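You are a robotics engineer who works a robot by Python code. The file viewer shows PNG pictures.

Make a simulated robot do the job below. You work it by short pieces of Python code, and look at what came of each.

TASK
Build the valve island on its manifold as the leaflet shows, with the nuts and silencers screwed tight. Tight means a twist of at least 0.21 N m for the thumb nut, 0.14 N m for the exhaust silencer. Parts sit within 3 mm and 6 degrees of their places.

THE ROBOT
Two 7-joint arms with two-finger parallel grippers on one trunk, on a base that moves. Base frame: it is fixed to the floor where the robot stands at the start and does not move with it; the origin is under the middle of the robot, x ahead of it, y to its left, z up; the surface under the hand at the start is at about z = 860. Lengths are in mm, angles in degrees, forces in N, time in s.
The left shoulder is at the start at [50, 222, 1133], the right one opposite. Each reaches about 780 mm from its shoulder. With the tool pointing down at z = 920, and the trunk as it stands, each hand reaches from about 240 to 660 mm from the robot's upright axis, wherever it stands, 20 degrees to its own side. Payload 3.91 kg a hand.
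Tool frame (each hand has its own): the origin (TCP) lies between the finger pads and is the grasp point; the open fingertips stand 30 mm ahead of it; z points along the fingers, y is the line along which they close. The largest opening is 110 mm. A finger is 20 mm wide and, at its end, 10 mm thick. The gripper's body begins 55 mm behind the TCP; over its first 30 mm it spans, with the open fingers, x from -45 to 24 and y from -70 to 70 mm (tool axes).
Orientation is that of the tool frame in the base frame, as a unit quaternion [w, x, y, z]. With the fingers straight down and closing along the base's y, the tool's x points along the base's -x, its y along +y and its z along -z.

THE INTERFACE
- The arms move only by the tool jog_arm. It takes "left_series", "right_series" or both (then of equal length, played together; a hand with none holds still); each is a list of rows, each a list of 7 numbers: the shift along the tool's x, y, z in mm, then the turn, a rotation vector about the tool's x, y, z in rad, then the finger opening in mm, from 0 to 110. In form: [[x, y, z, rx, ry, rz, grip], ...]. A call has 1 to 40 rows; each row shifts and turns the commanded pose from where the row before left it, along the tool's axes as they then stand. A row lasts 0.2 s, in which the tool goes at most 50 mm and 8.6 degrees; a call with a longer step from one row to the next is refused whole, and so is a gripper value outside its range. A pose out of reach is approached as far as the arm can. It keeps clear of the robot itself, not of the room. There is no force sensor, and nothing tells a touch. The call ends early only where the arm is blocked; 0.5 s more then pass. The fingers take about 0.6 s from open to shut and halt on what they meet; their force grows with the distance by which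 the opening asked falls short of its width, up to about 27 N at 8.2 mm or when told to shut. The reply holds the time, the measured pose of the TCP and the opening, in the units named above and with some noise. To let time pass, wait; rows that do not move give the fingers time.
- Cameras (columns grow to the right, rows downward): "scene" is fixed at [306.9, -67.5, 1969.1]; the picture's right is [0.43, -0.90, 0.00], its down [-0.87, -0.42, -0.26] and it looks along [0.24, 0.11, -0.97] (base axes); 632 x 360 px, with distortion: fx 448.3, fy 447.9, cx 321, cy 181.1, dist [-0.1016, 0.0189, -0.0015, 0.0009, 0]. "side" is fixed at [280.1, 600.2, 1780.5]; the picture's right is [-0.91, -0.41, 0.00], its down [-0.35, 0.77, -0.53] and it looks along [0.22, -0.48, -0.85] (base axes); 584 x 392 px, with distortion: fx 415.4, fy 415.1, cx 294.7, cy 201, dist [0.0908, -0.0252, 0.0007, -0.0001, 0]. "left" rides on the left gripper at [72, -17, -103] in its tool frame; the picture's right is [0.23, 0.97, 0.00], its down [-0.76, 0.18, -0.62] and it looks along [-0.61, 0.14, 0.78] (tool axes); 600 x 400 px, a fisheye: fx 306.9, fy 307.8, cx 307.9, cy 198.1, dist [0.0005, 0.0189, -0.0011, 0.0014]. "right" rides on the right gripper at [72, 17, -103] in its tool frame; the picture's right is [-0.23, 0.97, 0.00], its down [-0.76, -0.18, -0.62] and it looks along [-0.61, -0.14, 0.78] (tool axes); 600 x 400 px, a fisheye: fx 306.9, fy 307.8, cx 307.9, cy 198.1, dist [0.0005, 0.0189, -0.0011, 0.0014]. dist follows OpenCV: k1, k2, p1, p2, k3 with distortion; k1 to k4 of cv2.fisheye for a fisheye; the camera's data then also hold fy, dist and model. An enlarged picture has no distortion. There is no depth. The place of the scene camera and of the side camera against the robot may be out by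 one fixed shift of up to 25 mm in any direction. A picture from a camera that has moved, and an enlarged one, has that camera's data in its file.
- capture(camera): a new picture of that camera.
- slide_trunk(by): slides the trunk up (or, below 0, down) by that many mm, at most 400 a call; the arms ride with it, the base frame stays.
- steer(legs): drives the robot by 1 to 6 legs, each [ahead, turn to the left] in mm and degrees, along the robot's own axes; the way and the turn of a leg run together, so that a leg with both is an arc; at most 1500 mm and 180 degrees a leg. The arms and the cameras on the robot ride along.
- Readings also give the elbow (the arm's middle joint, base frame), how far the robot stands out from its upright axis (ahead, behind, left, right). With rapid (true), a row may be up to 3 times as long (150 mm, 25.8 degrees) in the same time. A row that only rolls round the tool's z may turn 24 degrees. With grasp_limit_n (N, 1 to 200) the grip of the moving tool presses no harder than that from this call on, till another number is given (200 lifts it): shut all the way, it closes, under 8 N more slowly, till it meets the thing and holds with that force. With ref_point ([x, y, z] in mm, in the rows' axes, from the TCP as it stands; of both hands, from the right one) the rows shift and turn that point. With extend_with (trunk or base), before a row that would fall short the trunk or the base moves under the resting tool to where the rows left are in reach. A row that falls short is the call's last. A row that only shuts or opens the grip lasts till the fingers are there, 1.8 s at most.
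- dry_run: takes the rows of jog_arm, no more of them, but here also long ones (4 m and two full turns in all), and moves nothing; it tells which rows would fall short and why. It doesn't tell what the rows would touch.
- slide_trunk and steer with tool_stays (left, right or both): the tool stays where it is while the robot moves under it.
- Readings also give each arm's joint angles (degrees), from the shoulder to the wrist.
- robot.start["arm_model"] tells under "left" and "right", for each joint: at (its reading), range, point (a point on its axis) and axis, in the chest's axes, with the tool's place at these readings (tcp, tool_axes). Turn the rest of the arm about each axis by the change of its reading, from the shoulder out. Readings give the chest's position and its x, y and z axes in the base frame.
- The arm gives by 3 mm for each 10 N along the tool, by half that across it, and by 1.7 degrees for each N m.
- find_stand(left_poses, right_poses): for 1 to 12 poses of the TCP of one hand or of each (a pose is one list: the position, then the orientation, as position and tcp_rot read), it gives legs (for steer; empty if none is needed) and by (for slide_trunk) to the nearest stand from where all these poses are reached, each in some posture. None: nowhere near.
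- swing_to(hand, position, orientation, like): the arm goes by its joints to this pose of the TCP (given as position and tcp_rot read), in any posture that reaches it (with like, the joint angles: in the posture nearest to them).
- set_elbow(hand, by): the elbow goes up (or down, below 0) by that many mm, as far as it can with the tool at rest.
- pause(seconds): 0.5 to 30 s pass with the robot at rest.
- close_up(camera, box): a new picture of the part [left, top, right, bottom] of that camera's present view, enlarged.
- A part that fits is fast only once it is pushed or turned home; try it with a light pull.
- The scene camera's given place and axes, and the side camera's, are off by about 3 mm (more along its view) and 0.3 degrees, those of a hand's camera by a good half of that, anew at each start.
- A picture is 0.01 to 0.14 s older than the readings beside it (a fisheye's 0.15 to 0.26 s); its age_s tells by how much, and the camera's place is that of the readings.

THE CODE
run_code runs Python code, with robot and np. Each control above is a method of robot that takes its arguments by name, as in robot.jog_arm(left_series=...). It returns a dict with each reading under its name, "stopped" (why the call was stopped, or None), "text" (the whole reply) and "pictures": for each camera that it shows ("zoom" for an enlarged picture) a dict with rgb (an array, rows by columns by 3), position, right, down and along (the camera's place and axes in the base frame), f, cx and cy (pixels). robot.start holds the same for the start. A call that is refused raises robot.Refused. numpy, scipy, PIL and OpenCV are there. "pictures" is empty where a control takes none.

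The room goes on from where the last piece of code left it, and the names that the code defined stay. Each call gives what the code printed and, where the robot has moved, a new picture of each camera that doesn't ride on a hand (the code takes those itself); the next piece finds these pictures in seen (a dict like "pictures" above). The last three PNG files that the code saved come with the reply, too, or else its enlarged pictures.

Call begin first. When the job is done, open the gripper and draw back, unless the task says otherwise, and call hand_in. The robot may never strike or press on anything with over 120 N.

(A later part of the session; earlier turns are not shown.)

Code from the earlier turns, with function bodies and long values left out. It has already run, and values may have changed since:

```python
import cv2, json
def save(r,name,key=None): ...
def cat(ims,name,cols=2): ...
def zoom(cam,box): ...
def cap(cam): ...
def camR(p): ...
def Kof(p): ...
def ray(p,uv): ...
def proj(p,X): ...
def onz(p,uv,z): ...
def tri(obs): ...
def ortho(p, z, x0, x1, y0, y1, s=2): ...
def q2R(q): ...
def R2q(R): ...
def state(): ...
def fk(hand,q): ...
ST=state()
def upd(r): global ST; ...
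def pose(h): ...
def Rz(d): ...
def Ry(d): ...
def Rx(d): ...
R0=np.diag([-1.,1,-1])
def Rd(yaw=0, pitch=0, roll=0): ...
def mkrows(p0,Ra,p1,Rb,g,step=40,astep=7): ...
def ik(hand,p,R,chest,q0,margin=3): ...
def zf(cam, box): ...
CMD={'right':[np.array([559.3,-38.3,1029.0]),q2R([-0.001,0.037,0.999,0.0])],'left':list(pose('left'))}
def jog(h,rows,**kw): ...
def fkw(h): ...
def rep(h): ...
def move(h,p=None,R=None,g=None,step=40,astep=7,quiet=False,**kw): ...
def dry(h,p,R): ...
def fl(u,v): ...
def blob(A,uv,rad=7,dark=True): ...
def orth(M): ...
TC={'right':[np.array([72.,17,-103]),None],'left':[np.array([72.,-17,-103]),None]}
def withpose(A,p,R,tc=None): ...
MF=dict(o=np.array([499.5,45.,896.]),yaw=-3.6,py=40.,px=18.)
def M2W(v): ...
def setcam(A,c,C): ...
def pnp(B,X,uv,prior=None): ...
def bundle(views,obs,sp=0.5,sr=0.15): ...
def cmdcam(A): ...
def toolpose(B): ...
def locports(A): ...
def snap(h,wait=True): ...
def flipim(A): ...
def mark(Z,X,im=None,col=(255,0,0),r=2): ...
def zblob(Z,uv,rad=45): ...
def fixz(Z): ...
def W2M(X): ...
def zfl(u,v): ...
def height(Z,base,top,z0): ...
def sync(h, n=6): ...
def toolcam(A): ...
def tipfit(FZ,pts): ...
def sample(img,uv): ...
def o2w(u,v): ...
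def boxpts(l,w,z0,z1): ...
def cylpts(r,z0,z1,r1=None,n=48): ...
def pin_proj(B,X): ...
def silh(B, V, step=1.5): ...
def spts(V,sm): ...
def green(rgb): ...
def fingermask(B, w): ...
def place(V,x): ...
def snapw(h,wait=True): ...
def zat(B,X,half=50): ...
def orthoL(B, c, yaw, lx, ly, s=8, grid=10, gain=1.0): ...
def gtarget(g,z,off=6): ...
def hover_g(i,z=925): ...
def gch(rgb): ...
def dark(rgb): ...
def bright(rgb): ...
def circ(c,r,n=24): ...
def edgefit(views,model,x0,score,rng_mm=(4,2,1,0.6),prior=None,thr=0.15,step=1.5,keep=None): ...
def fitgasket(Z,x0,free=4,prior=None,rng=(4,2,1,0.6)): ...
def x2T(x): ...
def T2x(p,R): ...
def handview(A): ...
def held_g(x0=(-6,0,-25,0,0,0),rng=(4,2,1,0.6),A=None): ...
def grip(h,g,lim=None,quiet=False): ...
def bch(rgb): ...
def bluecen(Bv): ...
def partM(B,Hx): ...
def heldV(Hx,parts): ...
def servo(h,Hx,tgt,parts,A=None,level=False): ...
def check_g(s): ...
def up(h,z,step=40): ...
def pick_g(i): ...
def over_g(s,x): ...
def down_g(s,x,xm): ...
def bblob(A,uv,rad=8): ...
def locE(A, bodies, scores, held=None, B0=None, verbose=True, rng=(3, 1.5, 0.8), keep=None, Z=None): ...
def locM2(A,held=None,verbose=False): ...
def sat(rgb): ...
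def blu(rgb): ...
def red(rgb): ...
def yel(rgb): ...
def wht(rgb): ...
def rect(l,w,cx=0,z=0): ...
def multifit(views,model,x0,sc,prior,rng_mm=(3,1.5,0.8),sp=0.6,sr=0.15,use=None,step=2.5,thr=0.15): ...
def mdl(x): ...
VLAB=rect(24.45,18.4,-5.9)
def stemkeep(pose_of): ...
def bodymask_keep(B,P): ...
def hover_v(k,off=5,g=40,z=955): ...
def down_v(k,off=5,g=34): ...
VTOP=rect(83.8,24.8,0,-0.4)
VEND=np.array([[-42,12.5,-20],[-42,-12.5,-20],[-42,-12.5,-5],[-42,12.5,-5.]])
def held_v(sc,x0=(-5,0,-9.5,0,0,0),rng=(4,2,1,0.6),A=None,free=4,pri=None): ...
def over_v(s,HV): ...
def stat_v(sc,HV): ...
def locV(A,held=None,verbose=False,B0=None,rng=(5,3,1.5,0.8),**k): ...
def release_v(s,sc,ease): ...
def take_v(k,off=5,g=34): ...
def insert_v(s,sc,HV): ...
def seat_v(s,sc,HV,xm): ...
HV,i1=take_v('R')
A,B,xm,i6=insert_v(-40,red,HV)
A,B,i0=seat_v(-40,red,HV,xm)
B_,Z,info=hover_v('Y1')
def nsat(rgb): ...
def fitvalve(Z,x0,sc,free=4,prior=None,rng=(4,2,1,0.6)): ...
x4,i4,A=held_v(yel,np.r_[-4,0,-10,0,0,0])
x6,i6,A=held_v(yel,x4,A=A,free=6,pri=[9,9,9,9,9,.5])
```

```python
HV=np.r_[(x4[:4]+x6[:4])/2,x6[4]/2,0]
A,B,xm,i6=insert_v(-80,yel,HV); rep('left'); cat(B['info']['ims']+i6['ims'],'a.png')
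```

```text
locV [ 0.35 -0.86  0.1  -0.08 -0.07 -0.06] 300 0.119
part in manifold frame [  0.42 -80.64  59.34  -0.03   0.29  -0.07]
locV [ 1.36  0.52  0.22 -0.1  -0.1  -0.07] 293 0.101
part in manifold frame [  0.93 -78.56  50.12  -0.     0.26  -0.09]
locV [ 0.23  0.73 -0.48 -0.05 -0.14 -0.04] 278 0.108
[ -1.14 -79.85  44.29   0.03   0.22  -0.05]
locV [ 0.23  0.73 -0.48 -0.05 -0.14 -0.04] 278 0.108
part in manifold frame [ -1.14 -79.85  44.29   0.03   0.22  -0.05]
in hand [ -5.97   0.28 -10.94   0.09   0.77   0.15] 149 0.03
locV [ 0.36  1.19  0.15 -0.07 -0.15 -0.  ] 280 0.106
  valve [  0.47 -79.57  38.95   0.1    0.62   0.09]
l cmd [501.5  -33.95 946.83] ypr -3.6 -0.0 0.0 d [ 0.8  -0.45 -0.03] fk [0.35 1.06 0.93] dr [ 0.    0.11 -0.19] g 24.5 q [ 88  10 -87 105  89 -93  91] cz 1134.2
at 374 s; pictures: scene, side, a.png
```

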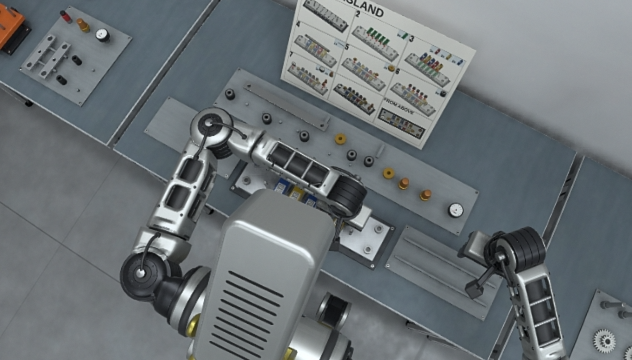

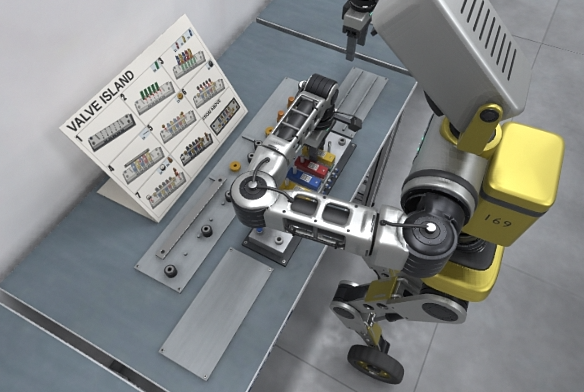

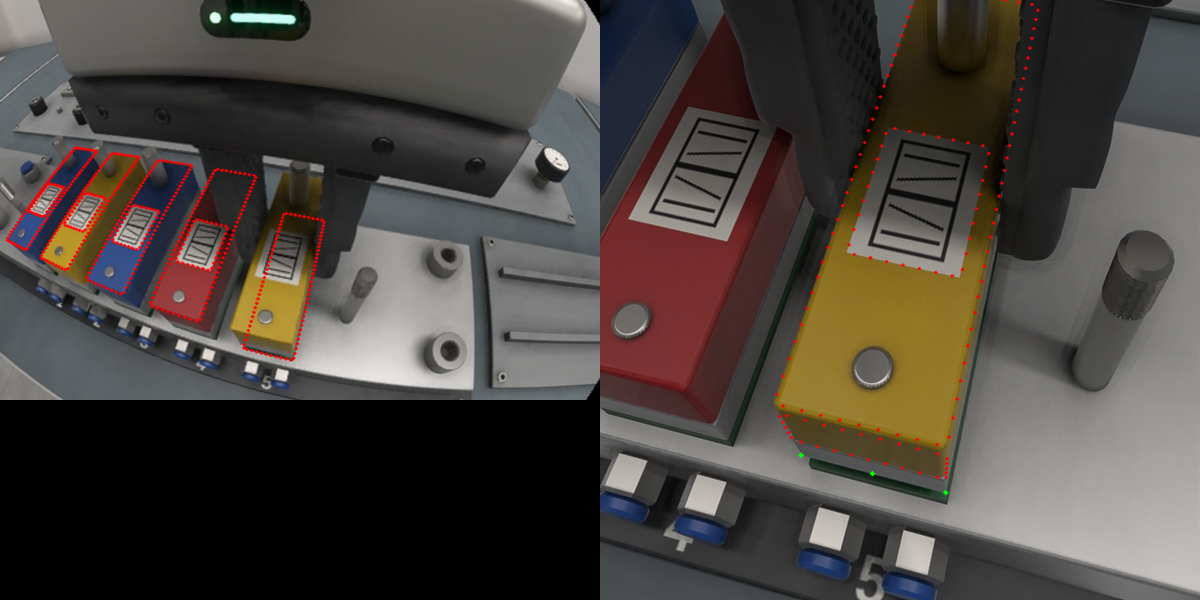

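```python
A,B,i0=seat_v(-80,yel,HV,xm)
up('left',1030)
BV=[]
for P in ([620,120,1010],[670,150,980],[690,240,980],[690,330,980]):
    print(dry('left',P,Rd(-4)))
    move('left',np.array(P)+[0,0,3],Rd(-4),g=100,quiet=True); move('left',P); BV.append(cmdcam(snapw('left')))
    if P[1]==150: ZB=[zat(BV[-1],X,55) for X in ([712,125,875],[665,150,880],[695,65,875])]
    if P[1]==330: ZB+=[zat(BV[-1],X,55) for X in ([728,345,875],)]
cat([flipim(a) for a in BV],'a.png'); cat([flipim(z) for z in ZB],'b.png')
```

```text
in hand [ -5.97   0.29 -10.94   0.1    0.77   0.15] 148 0.028
locV [ 0.56  0.96  1.15  0.01 -0.07  0.04] 256 0.101
  valve [  0.67 -79.77  31.5    0.15   0.7    0.16]
l cmd [501.5  -33.95 938.38] ypr -3.6 -0.0 0.0 d [-0.    0.15  1.52] fk [0.7  0.81 2.15] dr [ 0.    0.11 -0.19] g 24.5 q [ 87  10 -88 105  88 -92  91] cz 1134.2
grip 30.3
locV [ 0.13  0.87 -0.44  0.05 -0.08  0.01] 257 0.136
placed [  0.58 -80.32  31.74] [-0.1   0.09  0.62] 248 0.036
every row is in reach
l cmd [ 620.  120. 1010.] ypr -4.0 -0.0 0.0 d [-0.7  0.7 -1.2] fk [-0.44 -0.2   0.52] dr [-0.   -0.    0.22] g 99.5 q [  91   32  -79   95   92 -101   59] cz 1134.9
every row is in reach
l cmd [670. 150. 980.] ypr -4.0 -0.0 0.0 d [ 1.5 -0.6  0.2] fk [-0.68 -0.8   1.64] dr [-0.   -0.    0.22] g 99.5 q [ 88  31 -81  83  88 -98  48] cz 1134.9
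every row is in reach
l cmd [690. 240. 980.] ypr -4.0 -0.0 0.0 d [-0.7  0.4 -0.8] fk [-0.04 -0.2  -0.86] dr [0.   0.11 0.22] g 99.5 q [ 88  40 -80  78  87 -98  34] cz 1136.0
every row is in reach
l cmd [690. 330. 980.] ypr -4.0 -0.0 0.0 d [ 1.7  1.9 -0.4] fk [ 0.43  1.06 -1.01] dr [-0.   -0.    0.22] g 99.5 q [ 87  49 -79  74  86 -98  21] cz 1136.0
at 390 s; pictures: scene, side, a.png, b.png
```

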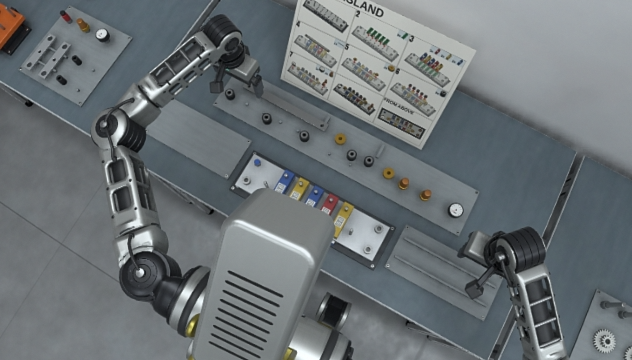

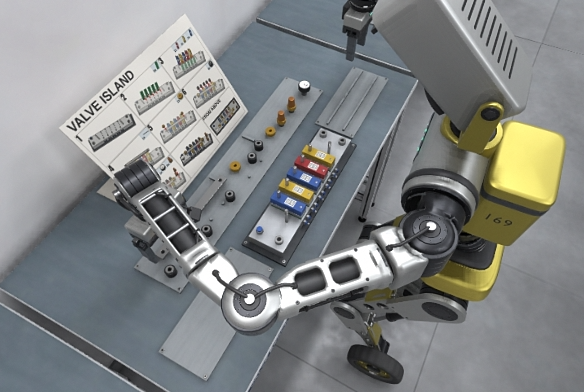

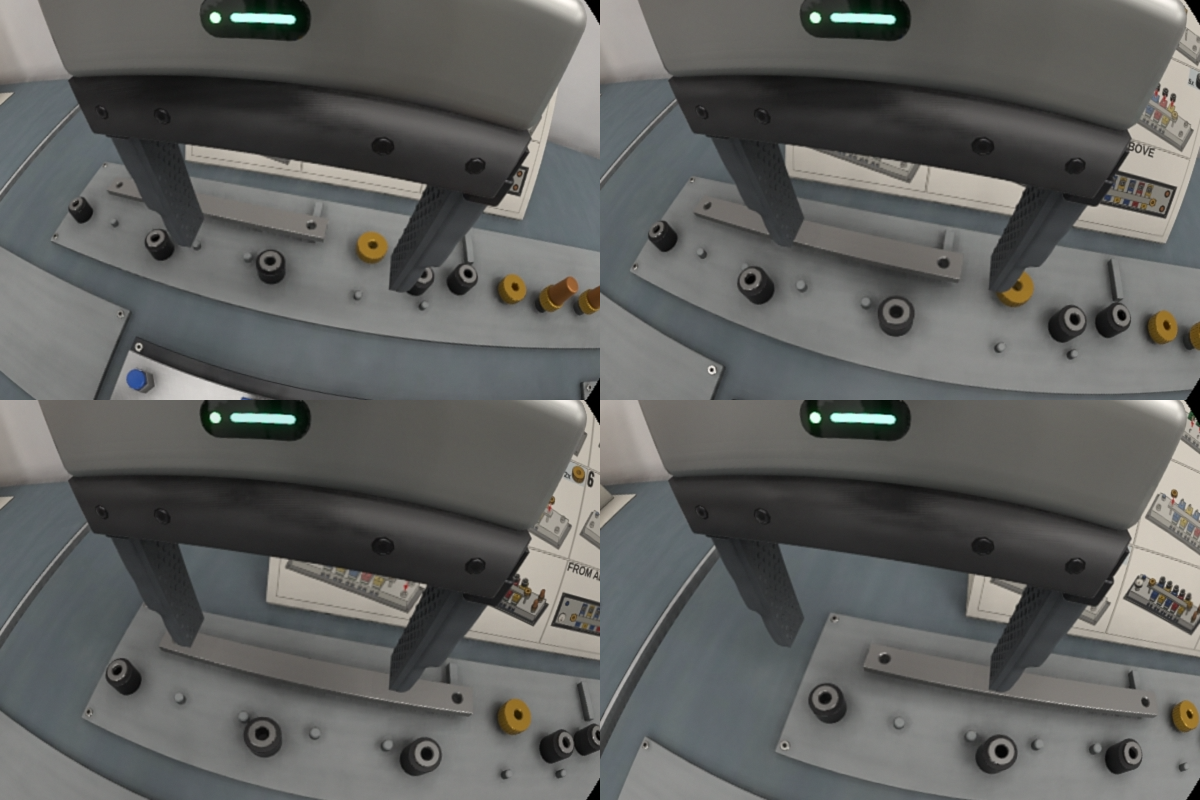

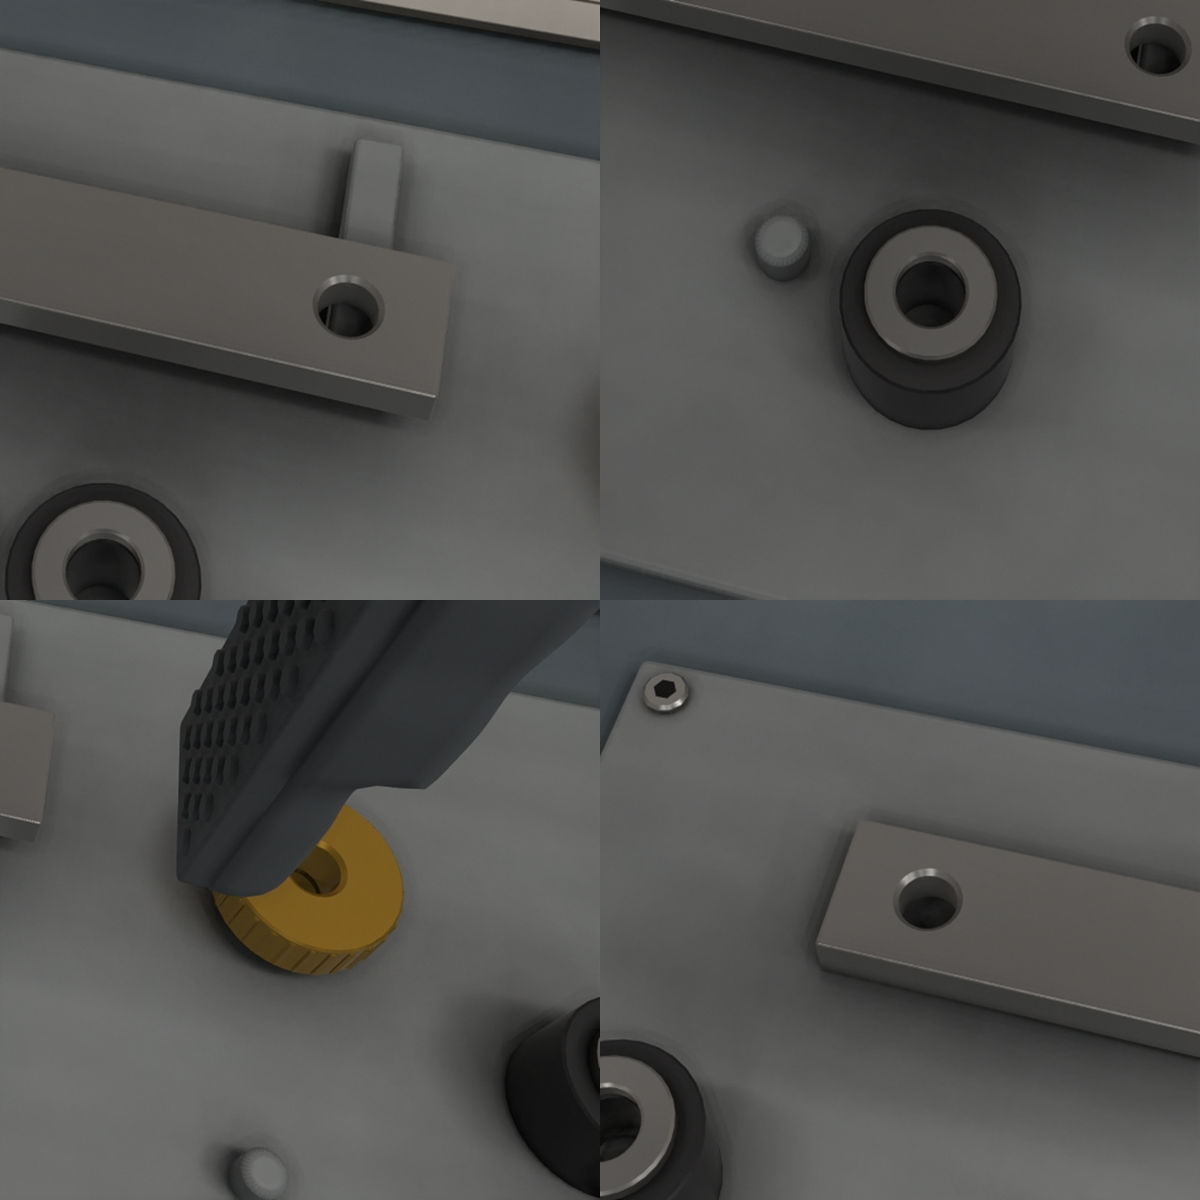

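```python
def P_(n,u,v): return (BV[n],fl(u,v))
print('holeR',tri([P_(0,311,224),P_(1,343,262),P_(2,457,297),P_(3,545,301)]), tri([(ZB[0],zfl(348,305)),P_(3,545,301)]))
print('holeL',tri([P_(0,119,185),P_(1,106,205),P_(3,284,258)]), tri([(ZB[3],zfl(928,899)),P_(0,119,185)]))
print('screw',tri([P_(1,92,180),P_(3,235,218)]),tri([P_(0,54,238),P_(1,35,267),P_(2,89,313),P_(3,185,344)]))
for n,o_ in [('coil1',[(0,75,205),(1,56,231),(2,117,270),(3,225,298)]),('coil2',[(0,155,238),(1,150,279),(2,262,334),(3,399,349)]),('coil3',[(0,270,260),(1,296,310),(2,425,351),(3,528,351)]),('coil4',[(1,474,320),(2,564,342)]),('coil5',[(0,466,273),(1,519,316)]),('nut1',[(0,372,244),(2,517,314),(3,589,314)]),('nut2',[(0,514,286),(1,566,325)])]:
    print(n,tri([P_(*a) for a in o_]))
cat([ortho(BV[k],876,640,770,0,420,3) for k in (1,3)],'a.png',1)
```

```text
holeR (array([703.55, 115.48, 884.33]), array([1.31, 0.74, 0.58, 1.26])) (array([702.64, 116.21, 885.34]), array([0.81, 0.81]))
holeL (array([726.31, 340.32, 876.3 ]), array([0.85, 1.18, 1.14])) (array([726.53, 340.33, 875.12]), array([0.64, 0.64]))
screw (array([761.47, 390.44, 867.89]), array([0.44, 0.44])) (array([645.82, 400.19, 867.53]), array([1.34, 1.08, 0.35, 0.57]))
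coil1 (array([681.94, 374.12, 887.94]), array([0.23, 0.45, 1.19, 0.76]))
coil2 (array([662.18, 253.73, 887.62]), array([0.68, 0.61, 0.79, 0.42]))
coil3 (array([661.54, 144.49, 885.25]), array([0.76, 0.76, 0.14, 1.39]))
coil4 (array([664.88,  14.37, 886.57]), array([0., 0.]))
coil5 (array([669.83, -32.19, 884.41]), array([0.92, 0.92]))
nut1 (array([690.82,  58.38, 883.19]), array([1.1 , 1.03, 1.34]))
nut2 (array([662.02, -90.65, 879.41]), array([0.51, 0.51]))
at 390 s; pictures: a.png
```

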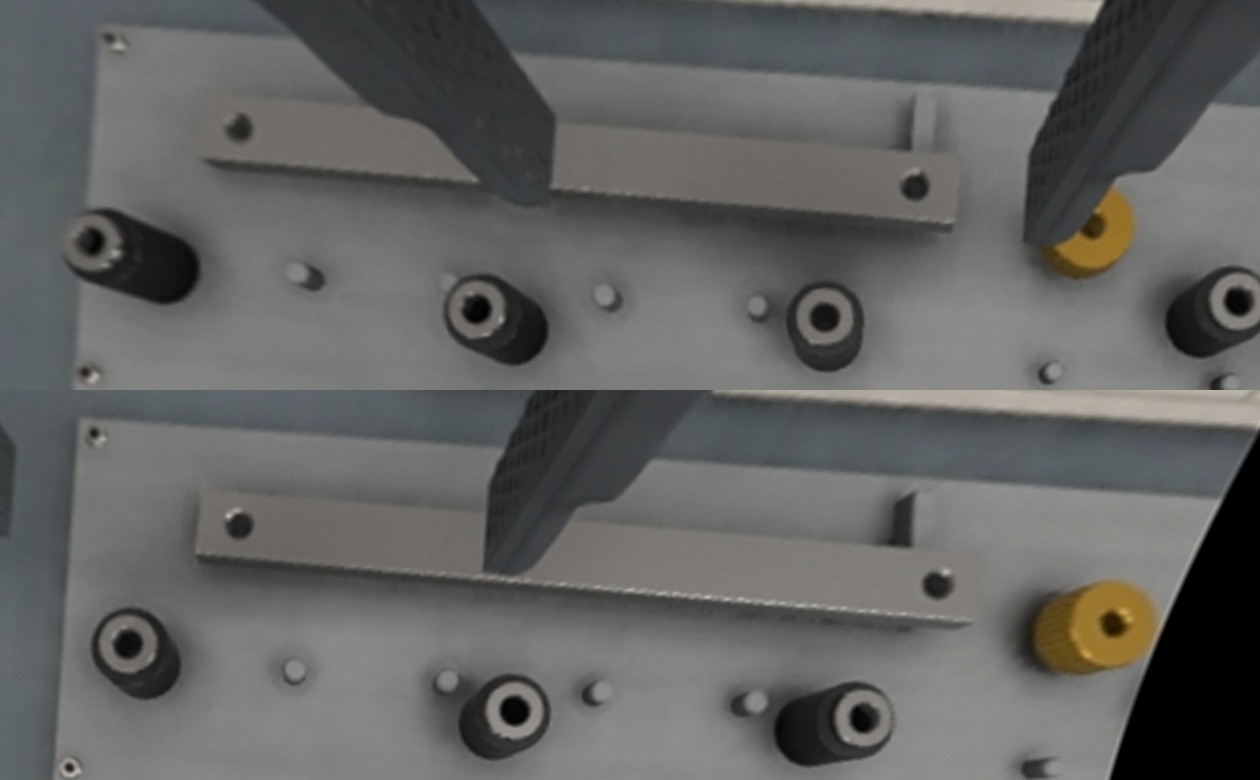

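```python
hR=np.array([704.2,114.0,882.]); hL=np.array([727.2,341.8,873.])
bc=(hR+hL)/2; byaw=np.degrees(np.arctan2(*(hL-hR)[[1,0]]))-90; print(bc,byaw)
print(dry('left',[bc[0],bc[1]+40,1040],Rd(byaw-90)))
move('left',[bc[0]-10,bc[1]+55,1043],Rd(byaw-90),g=60,quiet=True); move('left',[bc[0]-10,bc[1]+55,1040])
B=cmdcam(snapw('left')); ZL=zat(B,hL,40); ZR=zat(B,hR,40); BV.append(B)
cat([flipim(B),mark(ZL,[hL])[::-1,::-1],mark(ZR,[hR])[::-1,::-1]],'a.png',3)
```

```text
[715.7 227.9 877.5] -5.765373961714985
every row is in reach
l cmd [ 705.7  282.9 1040. ] ypr -95.8 -0.0 0.0 d [ 1.8 -0.6 -0.2] fk [2.26 1.43 0.02] dr [ 0.09  0.24 -0.07] g 59.7 q [  95   40  -79   68   88 -104  -68] cz 1134.4
at 394 s; pictures: scene, side, a.png
```

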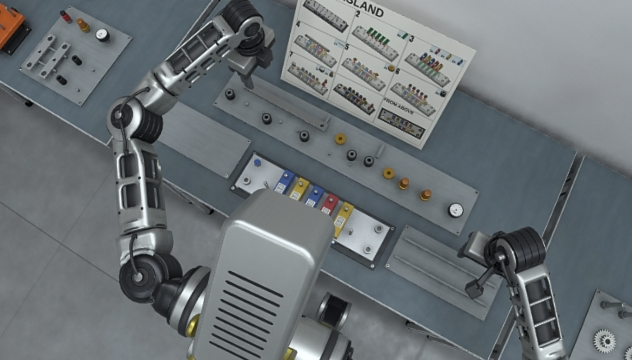

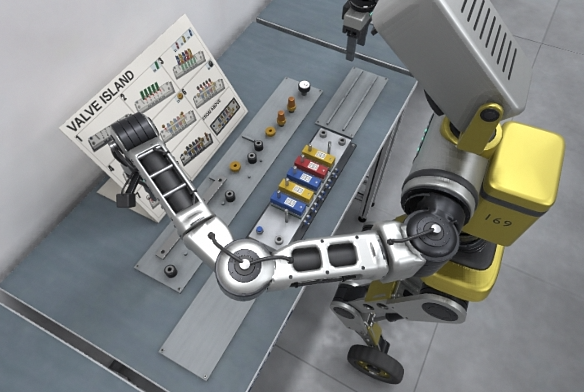

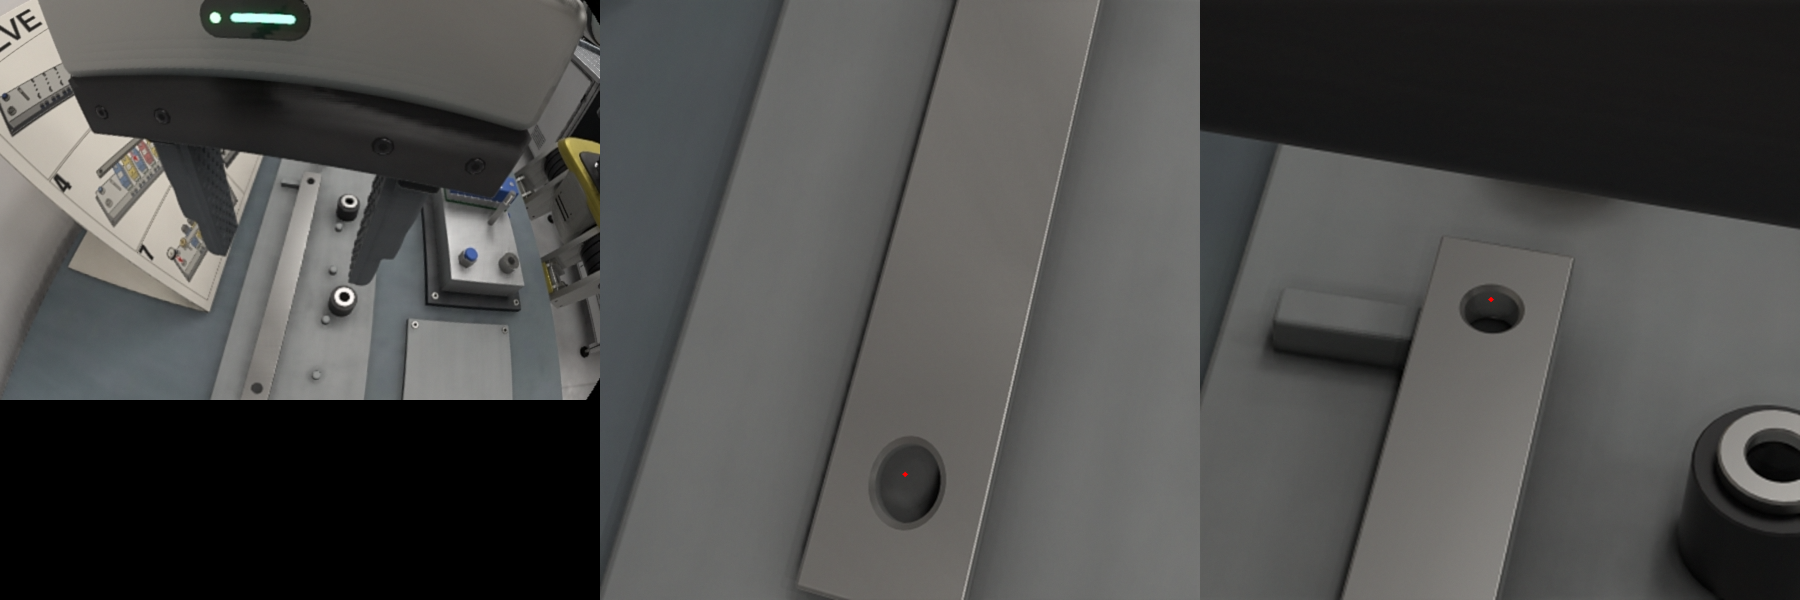

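```python
hR2=tri([(ZR,zfl(1492,309)),(ZB[0],zfl(348,306))]); hL2=tri([(ZL,zfl(907,483)),(ZB[3],zfl(928,899)),P_(0,119,185)]); print(hR2,hL2,np.linalg.norm(hR2[0]-hL2[0]))
for zr in (880,882,884):
    a=onz(ZR,[zfl(1492,309)],zr)[0]; b=onz(ZL,[zfl(907,483)],zr-9)[0]; print(a,b,np.linalg.norm(a-b))
cat([orthoL(ZB[0],onz(ZB[0],[zfl(348,306)],882)[0],byaw,25,25,12,5,1.6),orthoL(ZB[3],onz(ZB[3],[zfl(928,899)],873)[0],byaw,25,25,12,5,1.6)],'a.png')
print(ZB[0]['position'],ZB[3]['position'])
```

```text
(array([704.25, 116.1 , 882.6 ]), array([0.62, 0.62])) (array([727.1 , 341.58, 873.78]), array([1.3 , 1.08, 1.02])) 226.8085051085309
[703.85 114.27 880.  ] [726.91 342.65 871.  ] 229.7211834091279
[703.79 116.1  882.  ] [726.68 342.75 873.  ] 227.98648363612008
[703.73 117.93 884.  ] [726.45 342.85 875.  ] 226.2518047527703
[ 596.72  137.78 1084.85] [ 616.72  317.78 1084.85]
at 394 s; pictures: a.png
```

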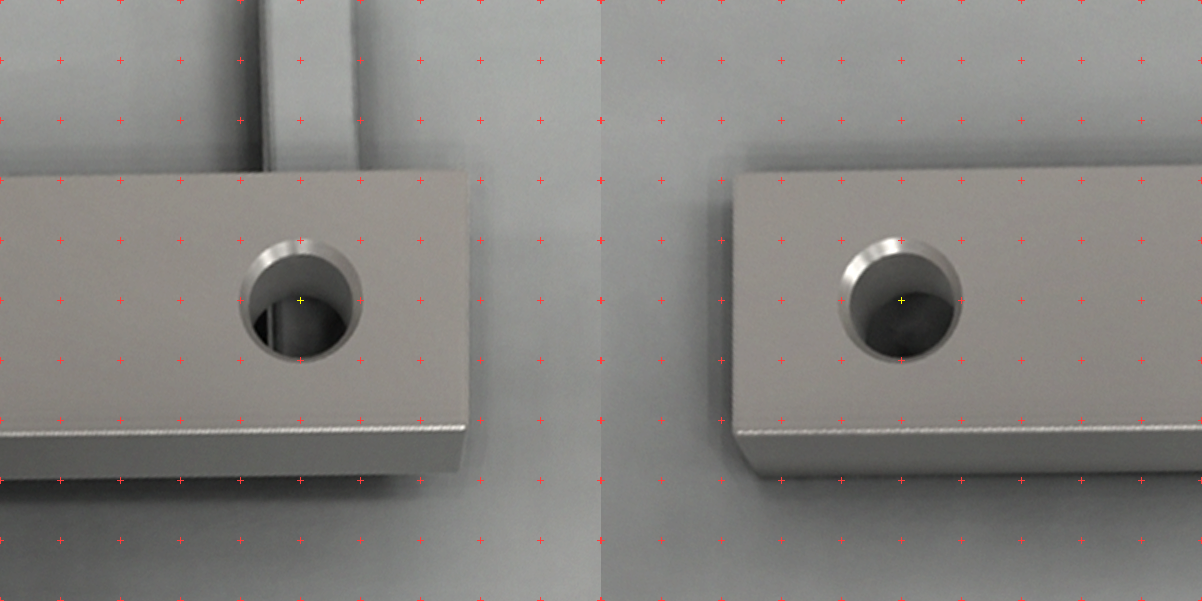

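```python
bc=np.array([715.3,229.0,877.0]); Rb=Rz(byaw)@Rx(-2.25)@Rz(-90)@R0
move('left',bc+[0,0,70],Rb,g=36,quiet=True); move('left',bc-Rb[:,2]*45,step=15,quiet=True); move('left',bc-Rb[:,2]*40,step=15)
A=snapw('left'); H=handview(A); Z=zat(H,[-20,0,-40],110)
cat([flipim(A),orthoL(Z,np.array([-10,0,-40.]),0,60,25,10,5,1.5)],'a.png')
```

```text
l cmd [715.46 230.56 916.97] ypr -95.8 2.2 0.0 d [ 0.04 -0.56  0.03] fk [ 1.82  2.   -0.16] dr [-0.02  0.05  0.01] g 35.5 q [ 83  35 -82  68  85 -90 -63] cz 1134.1
at 397 s; pictures: scene, side, a.png
```

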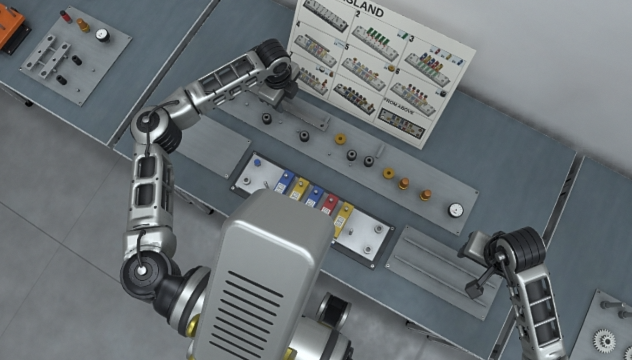

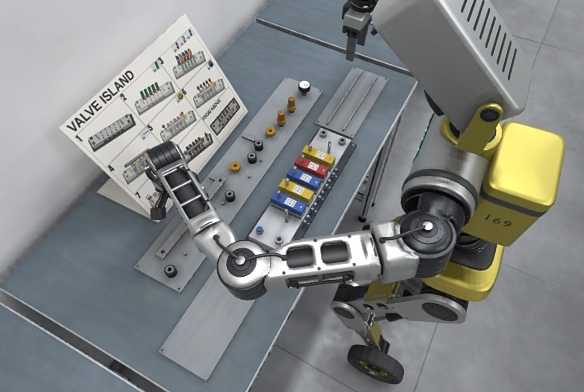

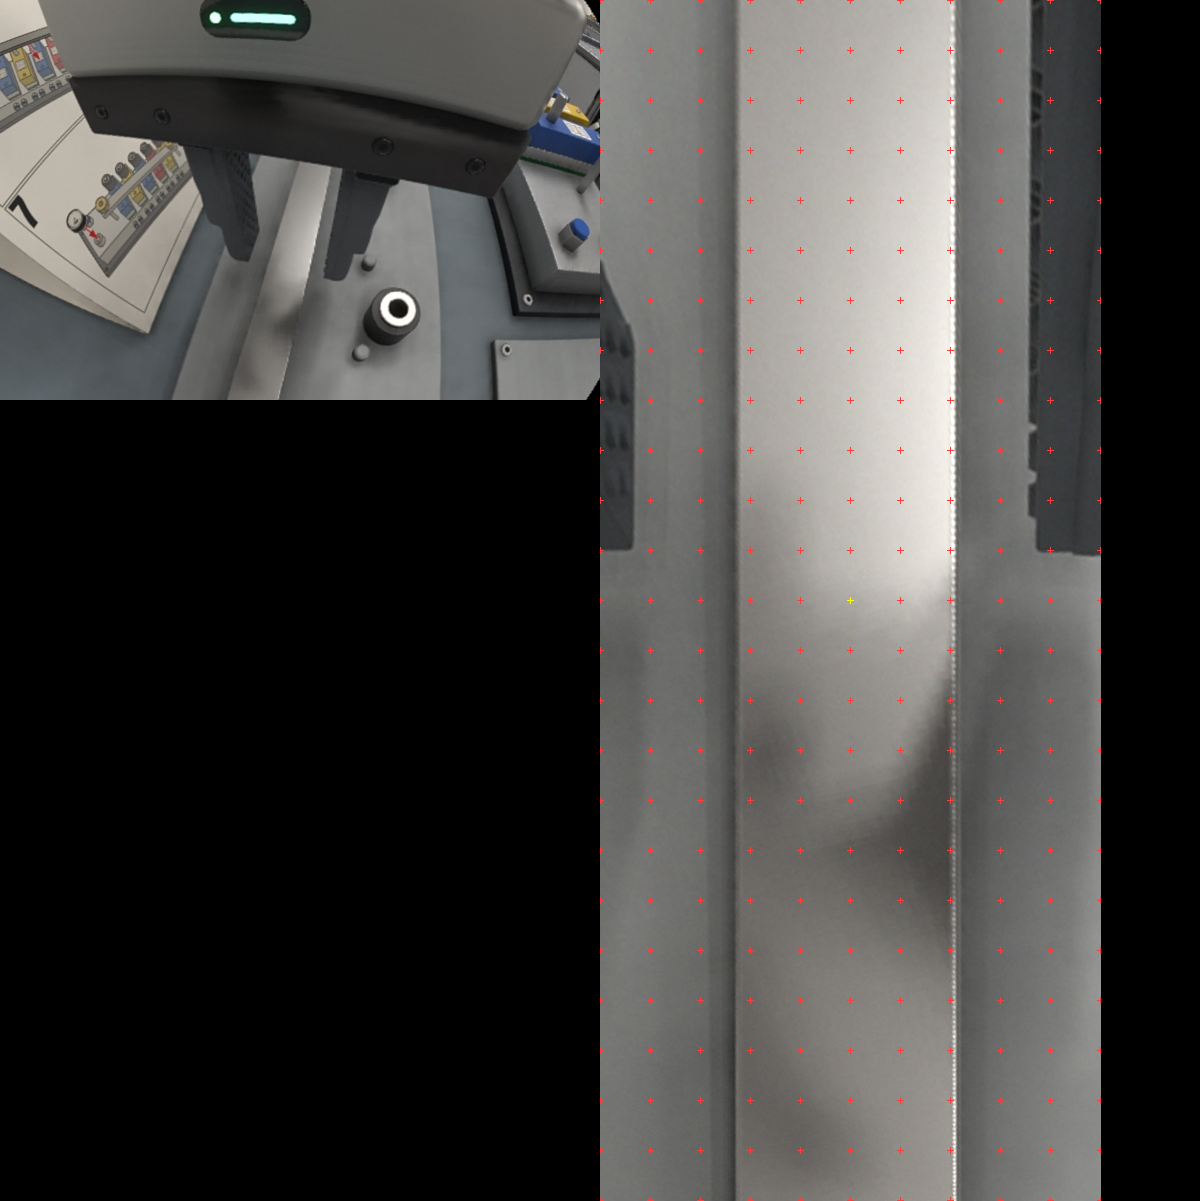

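```python
move('left',bc-Rb[:,2]*27,step=6,quiet=True); move('left',bc-Rb[:,2]*23.3,step=6)
grip('left',0,200); up('left',CMD['left'][0][2]+6,3); up('left',CMD['left'][0][2]+24,8)
A=snapw('left'); H=handview(A); Z=zat(H,[-20,0,-23.5],110)
im=orthoL(Z,np.array([-10,0,-23.5]),0,60,25,10,5,1.5)
Sz=zoom('side',[130,130,270,300]); cat([flipim(A),Sz['rgb']],'b.png'); cat([im],'a.png',1); print(ST['left_grip_width'])
```

```text
l cmd [715.39 229.91 900.28] ypr -95.8 2.2 0.0 d [-0.29  0.29  2.22] fk [1.62 0.87 0.35] dr [-0.02  0.05  0.01] g 35.5 q [ 81  35 -82  68  84 -88 -63] cz 1134.1
grip 21.3
21.3
at 401 s; pictures: scene, side, b.png, a.png
```

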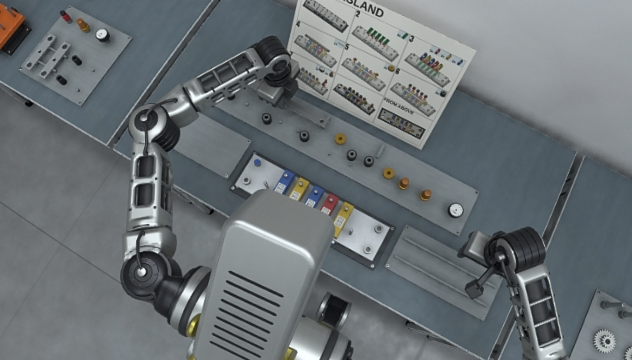

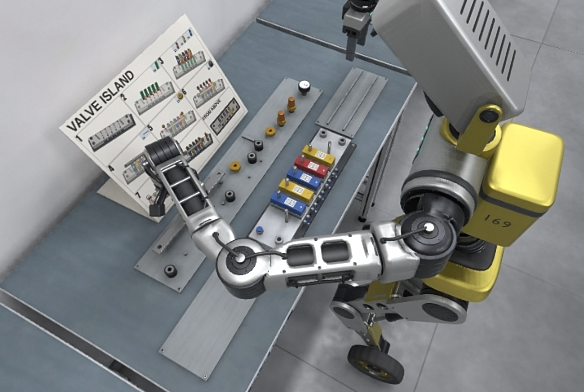

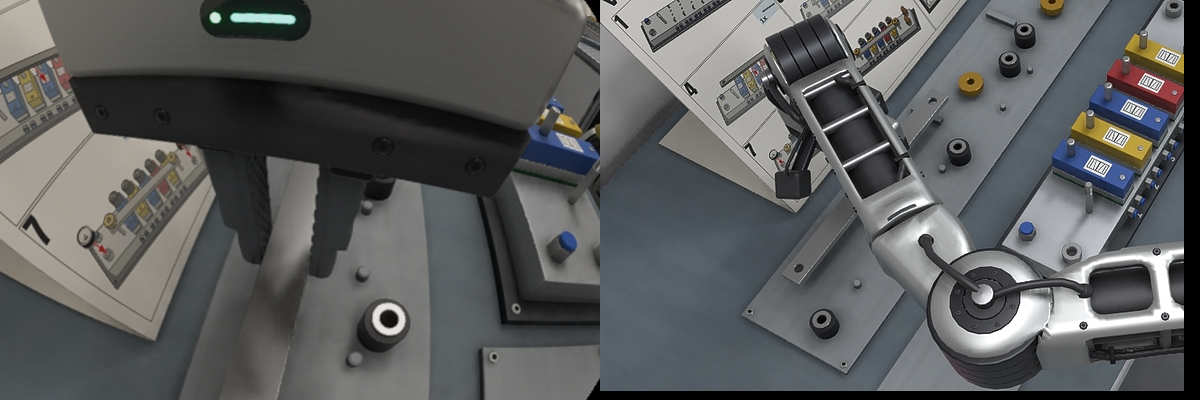

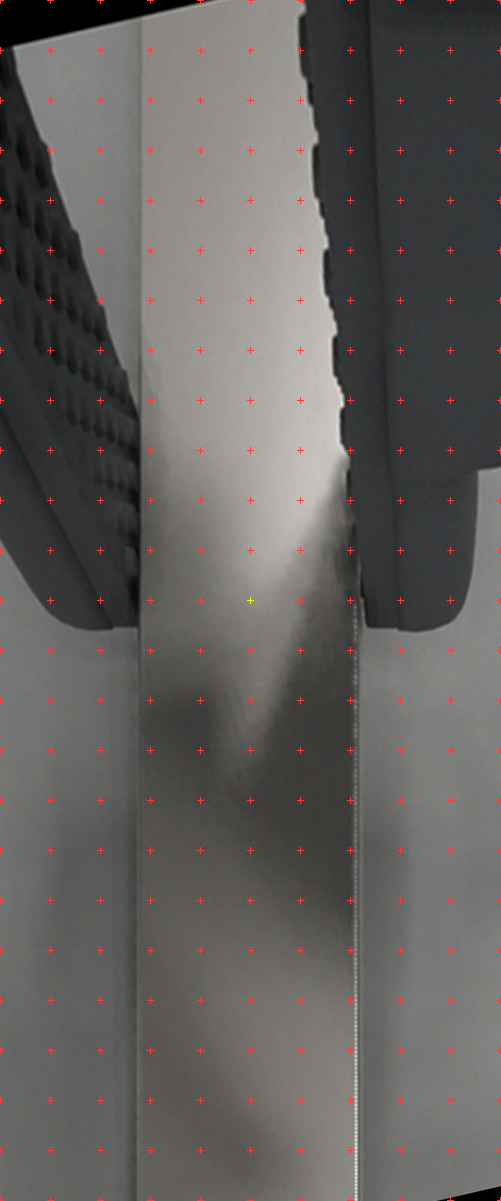

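```python
Rbm=Rd(MF['yaw']-90)
move('left',np.r_[CMD['left'][0][:2],1020],Rd(byaw-90),step=20,quiet=True)
print(dry('left',M2W([-13.5,0,120]),Rbm))
move('left',M2W([-13.5,0,120]),Rbm,step=20); move('left',M2W([-13.5,0,100]),step=10,quiet=True); move('left',M2W([-13.5,0,95]),step=10)
move('right',[500,-260,1040],Rd(MF['yaw']),g=10); sync('right',8)
print(dry('right',M2W([-5,-190,105]),Rd(MF['yaw'])))
move('right',M2W([-5,-190,108]),Rd(MF['yaw']),step=20,quiet=True); move('right',M2W([-5,-190,105]))
AL=snapw('left'); AR=snapw('right'); cat([flipim(AL),flipim(AR)],'a.png')
```

```text
every row is in reach
l cmd [ 486.99   48.16 1017.08] ypr -93.6 -0.0 0.0 d [ 1.41  0.74 -0.58] fk [ 2.04  1.65 -0.89] dr [ 0.08  0.08 -0.12] g 21.2 q [  94   25  -78  118   99 -100    0] cz 1130.1
l cmd [486.99  48.16 992.08] ypr -93.6 -0.0 0.0 d [-0.19  1.04  0.92] fk [ 0.1   3.04 -1.44] dr [ 0.08  0.08 -0.21] g 21.2 q [ 91  26 -81 120  96 -98   0] cz 1130.1
r cmd [ 500. -260. 1040.] ypr -3.6 -0.0 0.0 d [-1.8 -0.9 -3.9] fk [-1.5  -0.56 -5.18] dr [-0.01 -0.34 -0.07] g 39.9 q [  80   66  -60  126  -81  109 -116] cz 1139.7
sync right [ 0.11 -0.11 -2.84] [ 0.31 -0.17 -0.24]
every row is in reach
r cmd [ 483.54 -141.99 1002.08] ypr -3.6 -0.0 0.0 d [-0.54 -0.91  0.92] fk [-0.04 -2.06  1.76] dr [-0.11  0.   -0.18] g 9.9 q [ 87  45 -75 129 -83 102 -92] cz 1139.3
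at 417 s; pictures: scene, side, a.png
```

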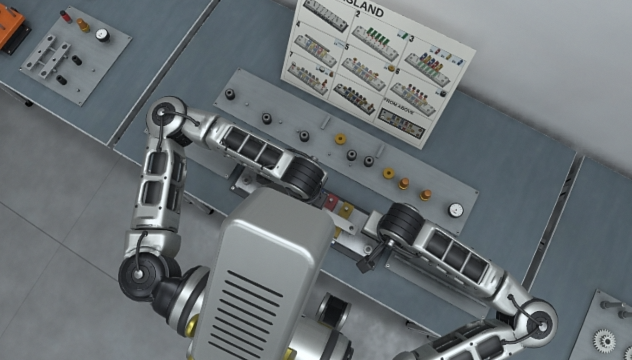

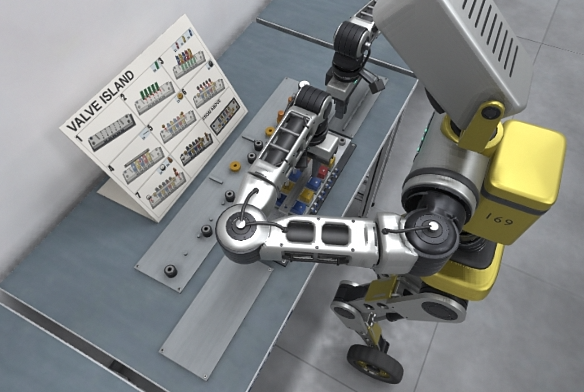

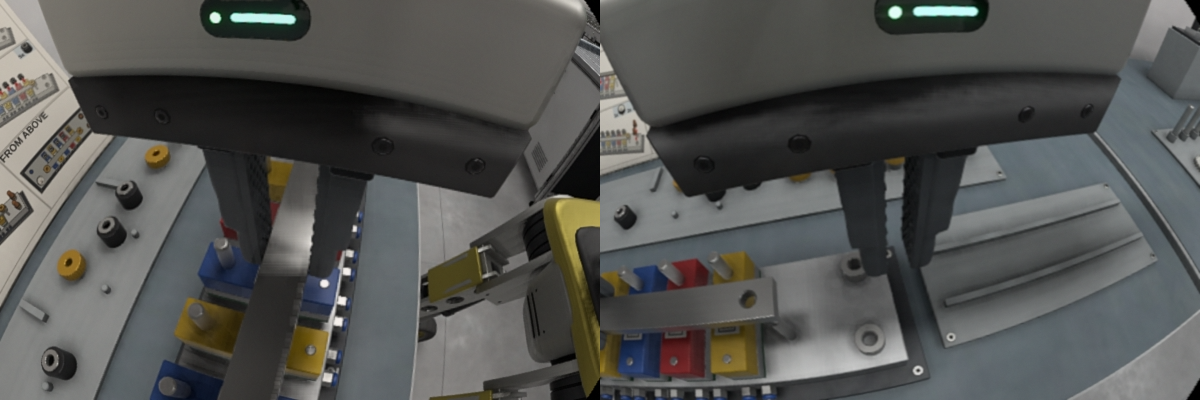

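```python
HB=np.array([0,0.1,-23.5,-0.15,0,0]); BARV=[boxpts(257,22,-8,0)]
BL_=locV(AL,[place(boxpts(130,22,-8,0),HB)],True); print(partM(BL_,HB))
Rr=Rd(MF['yaw']-90,-12); camp=M2W([-13.5,-114.6,245]); Pr=camp-Rr@TC['right'][0]; print(W2M(Pr))
move('right',M2W([0,-230,140]),step=20,quiet=True)
print(dry('right',Pr+[0,-50,0],Rr)); move('right',Pr+[0,-50,0],Rr,step=20,quiet=True); print(dry('right',Pr,Rr)); move('right',Pr,step=12)
AR=snapw('right'); BR=cmdcam(AR); Z=zat(BR,M2W([-13.5,-114.6,71]),35)
cat(BL_['info']['ims']+[flipim(AR),flipim(Z)],'a.png',3)
```

```text
locV [-0.4   1.35  0.32 -0.03 -0.    0.11] 51 0.077
[-13.88   1.31  71.82 -90.04  -0.03   0.01]
[ -31.52 -162.71  129.48]
every row is in reach
every row is in reach
r cmd [ 458.78 -113.09 1026.57] ypr -93.6 -12.0 0.0 d [-0.68  1.39 -0.27] fk [-1.72  2.05 -0.28] dr [-0.14  0.09 -0.3 ] g 9.9 q [ 95  48 -76 134 -76  88   1] cz 1133.4
at 423 s; pictures: scene, side, a.png
```

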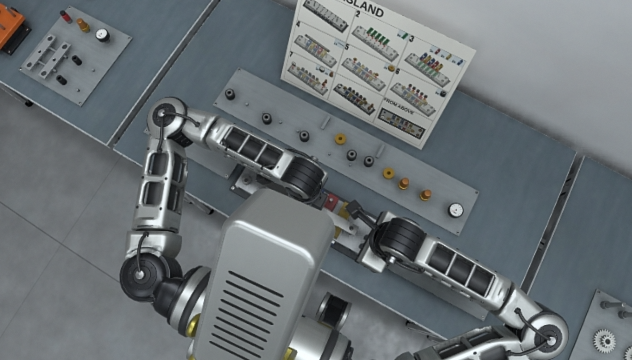

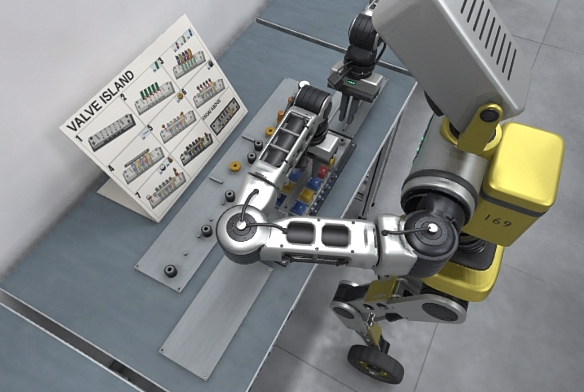

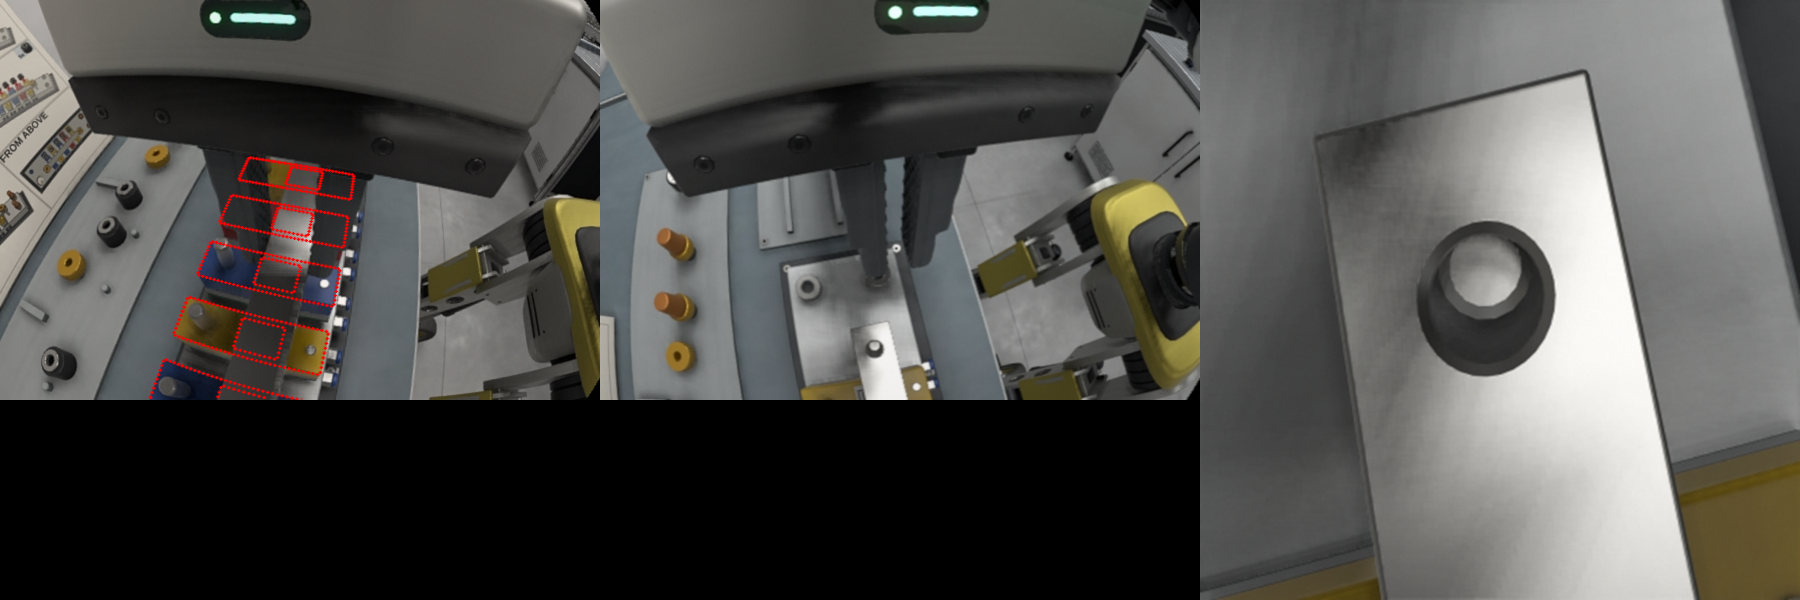

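```python
zo=MF['o'][2]
print('hole',W2M(onz(Z,[zfl(1486,298)],zo+71.5)),'stud',W2M(onz(Z,[zfl(1485,269)],zo+53)))
ZL=zat(BL_,M2W([-10,25,50]),125)
i1=orthoL(ZL,M2W([0,20,32.6]),MF['yaw'],50,60,8,0,1.4); i2=orthoL(ZL,M2W([-13.5,20,71.8]),MF['yaw'],20,60,8,0,1.4)
for im,lx,xs in ((i1,50,(42.3,-41.7)),(i2,20,(11,-11))):
    for xx in xs:
        for u in range(0,im.shape[1],24): cv2.circle(im,(u,int(round((lx-xx)*8))),1,(255,0,255),-1)
cat([np.vstack([i1,i2])],'a.png',1)
```

```text
hole [[ -12.02 -113.2    71.5 ]] stud [[ -12.19 -115.17   53.  ]]
at 423 s; pictures: a.png
```

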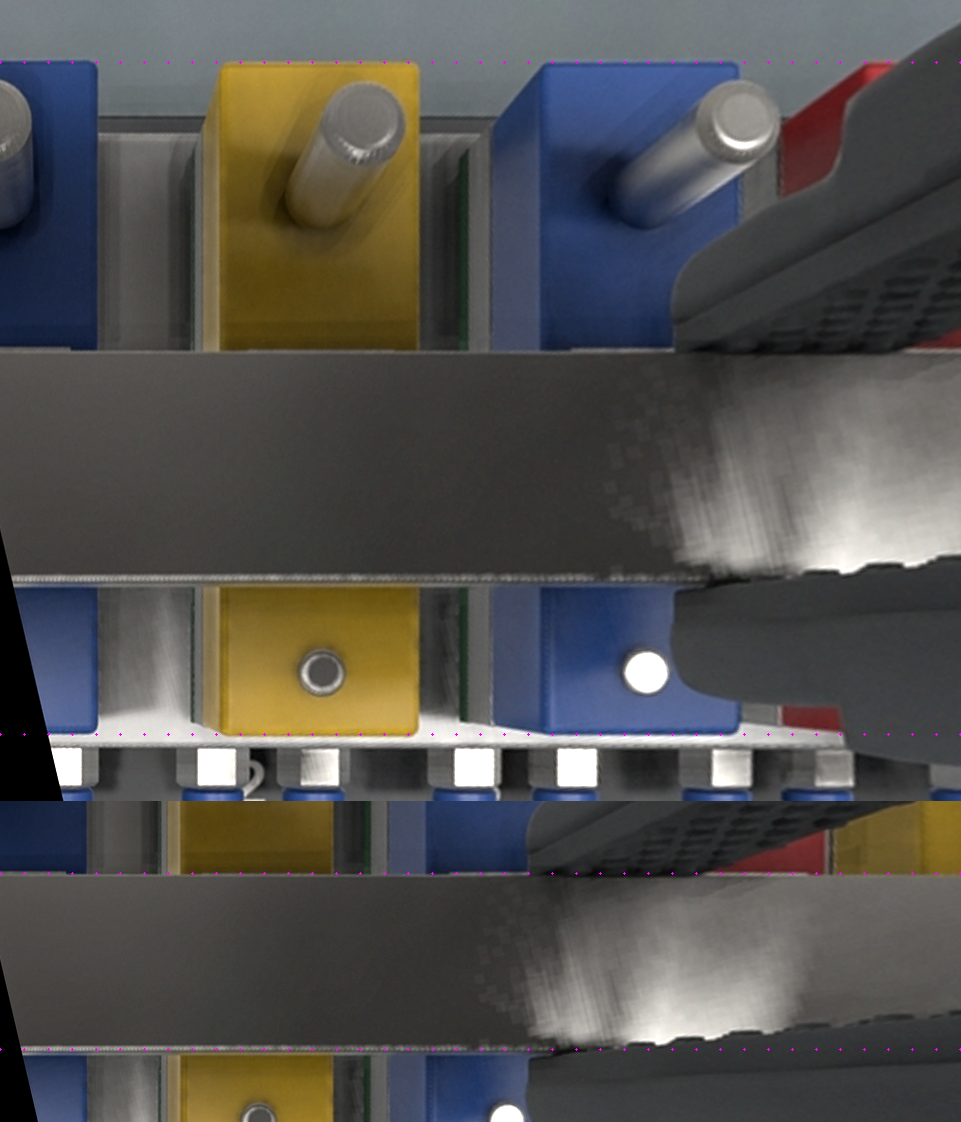

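```python
c=onz(Z,[zfl(1315,135),zfl(1588,70)],zo+71.5); print(np.linalg.norm(c[0]-c[1]))
def mvM(h,d,step=5,**k): return move(h,CMD[h][0]+Rz(MF['yaw'])@np.array(d,float),step=step,**k)
mvM('left',[-0.15,-1.95,-7.5])
def holeview(zb):
    AR=snapw('right'); BR=cmdcam(AR); Z=zat(BR,M2W([-13,-114.6,zb]),30); return orthoL(Z,M2W([-12.2,-115.2,zb]),MF['yaw'],15,15,16,2,1.0)
def leftview(zb):
    AL=snapw('left',False); B=locV(AL,[place(boxpts(130,22,-8,0),HB)],True); print(partM(B,HB)); return B
BL_=leftview(64); Sz=zoom('side',[262,195,312,245])
cat([holeview(64),Sz['rgb']],'a.png')
```

```text
21.61330738715965
l cmd [486.72  46.23 984.58] ypr -93.6 -0.0 0.0 d [ 0.08  1.57 -0.18] fk [ 0.06  1.95 -0.26] dr [ 0.08  0.08 -0.12] g 21.2 q [ 90  26 -82 120  94 -97   0] cz 1133.4
locV [ 0.25  1.6   0.26 -0.02  0.01  0.11] 49 0.072
[-13.41  -0.35  64.26 -90.04  -0.02  -0.  ]
at 425 s; pictures: scene, side, a.png
```

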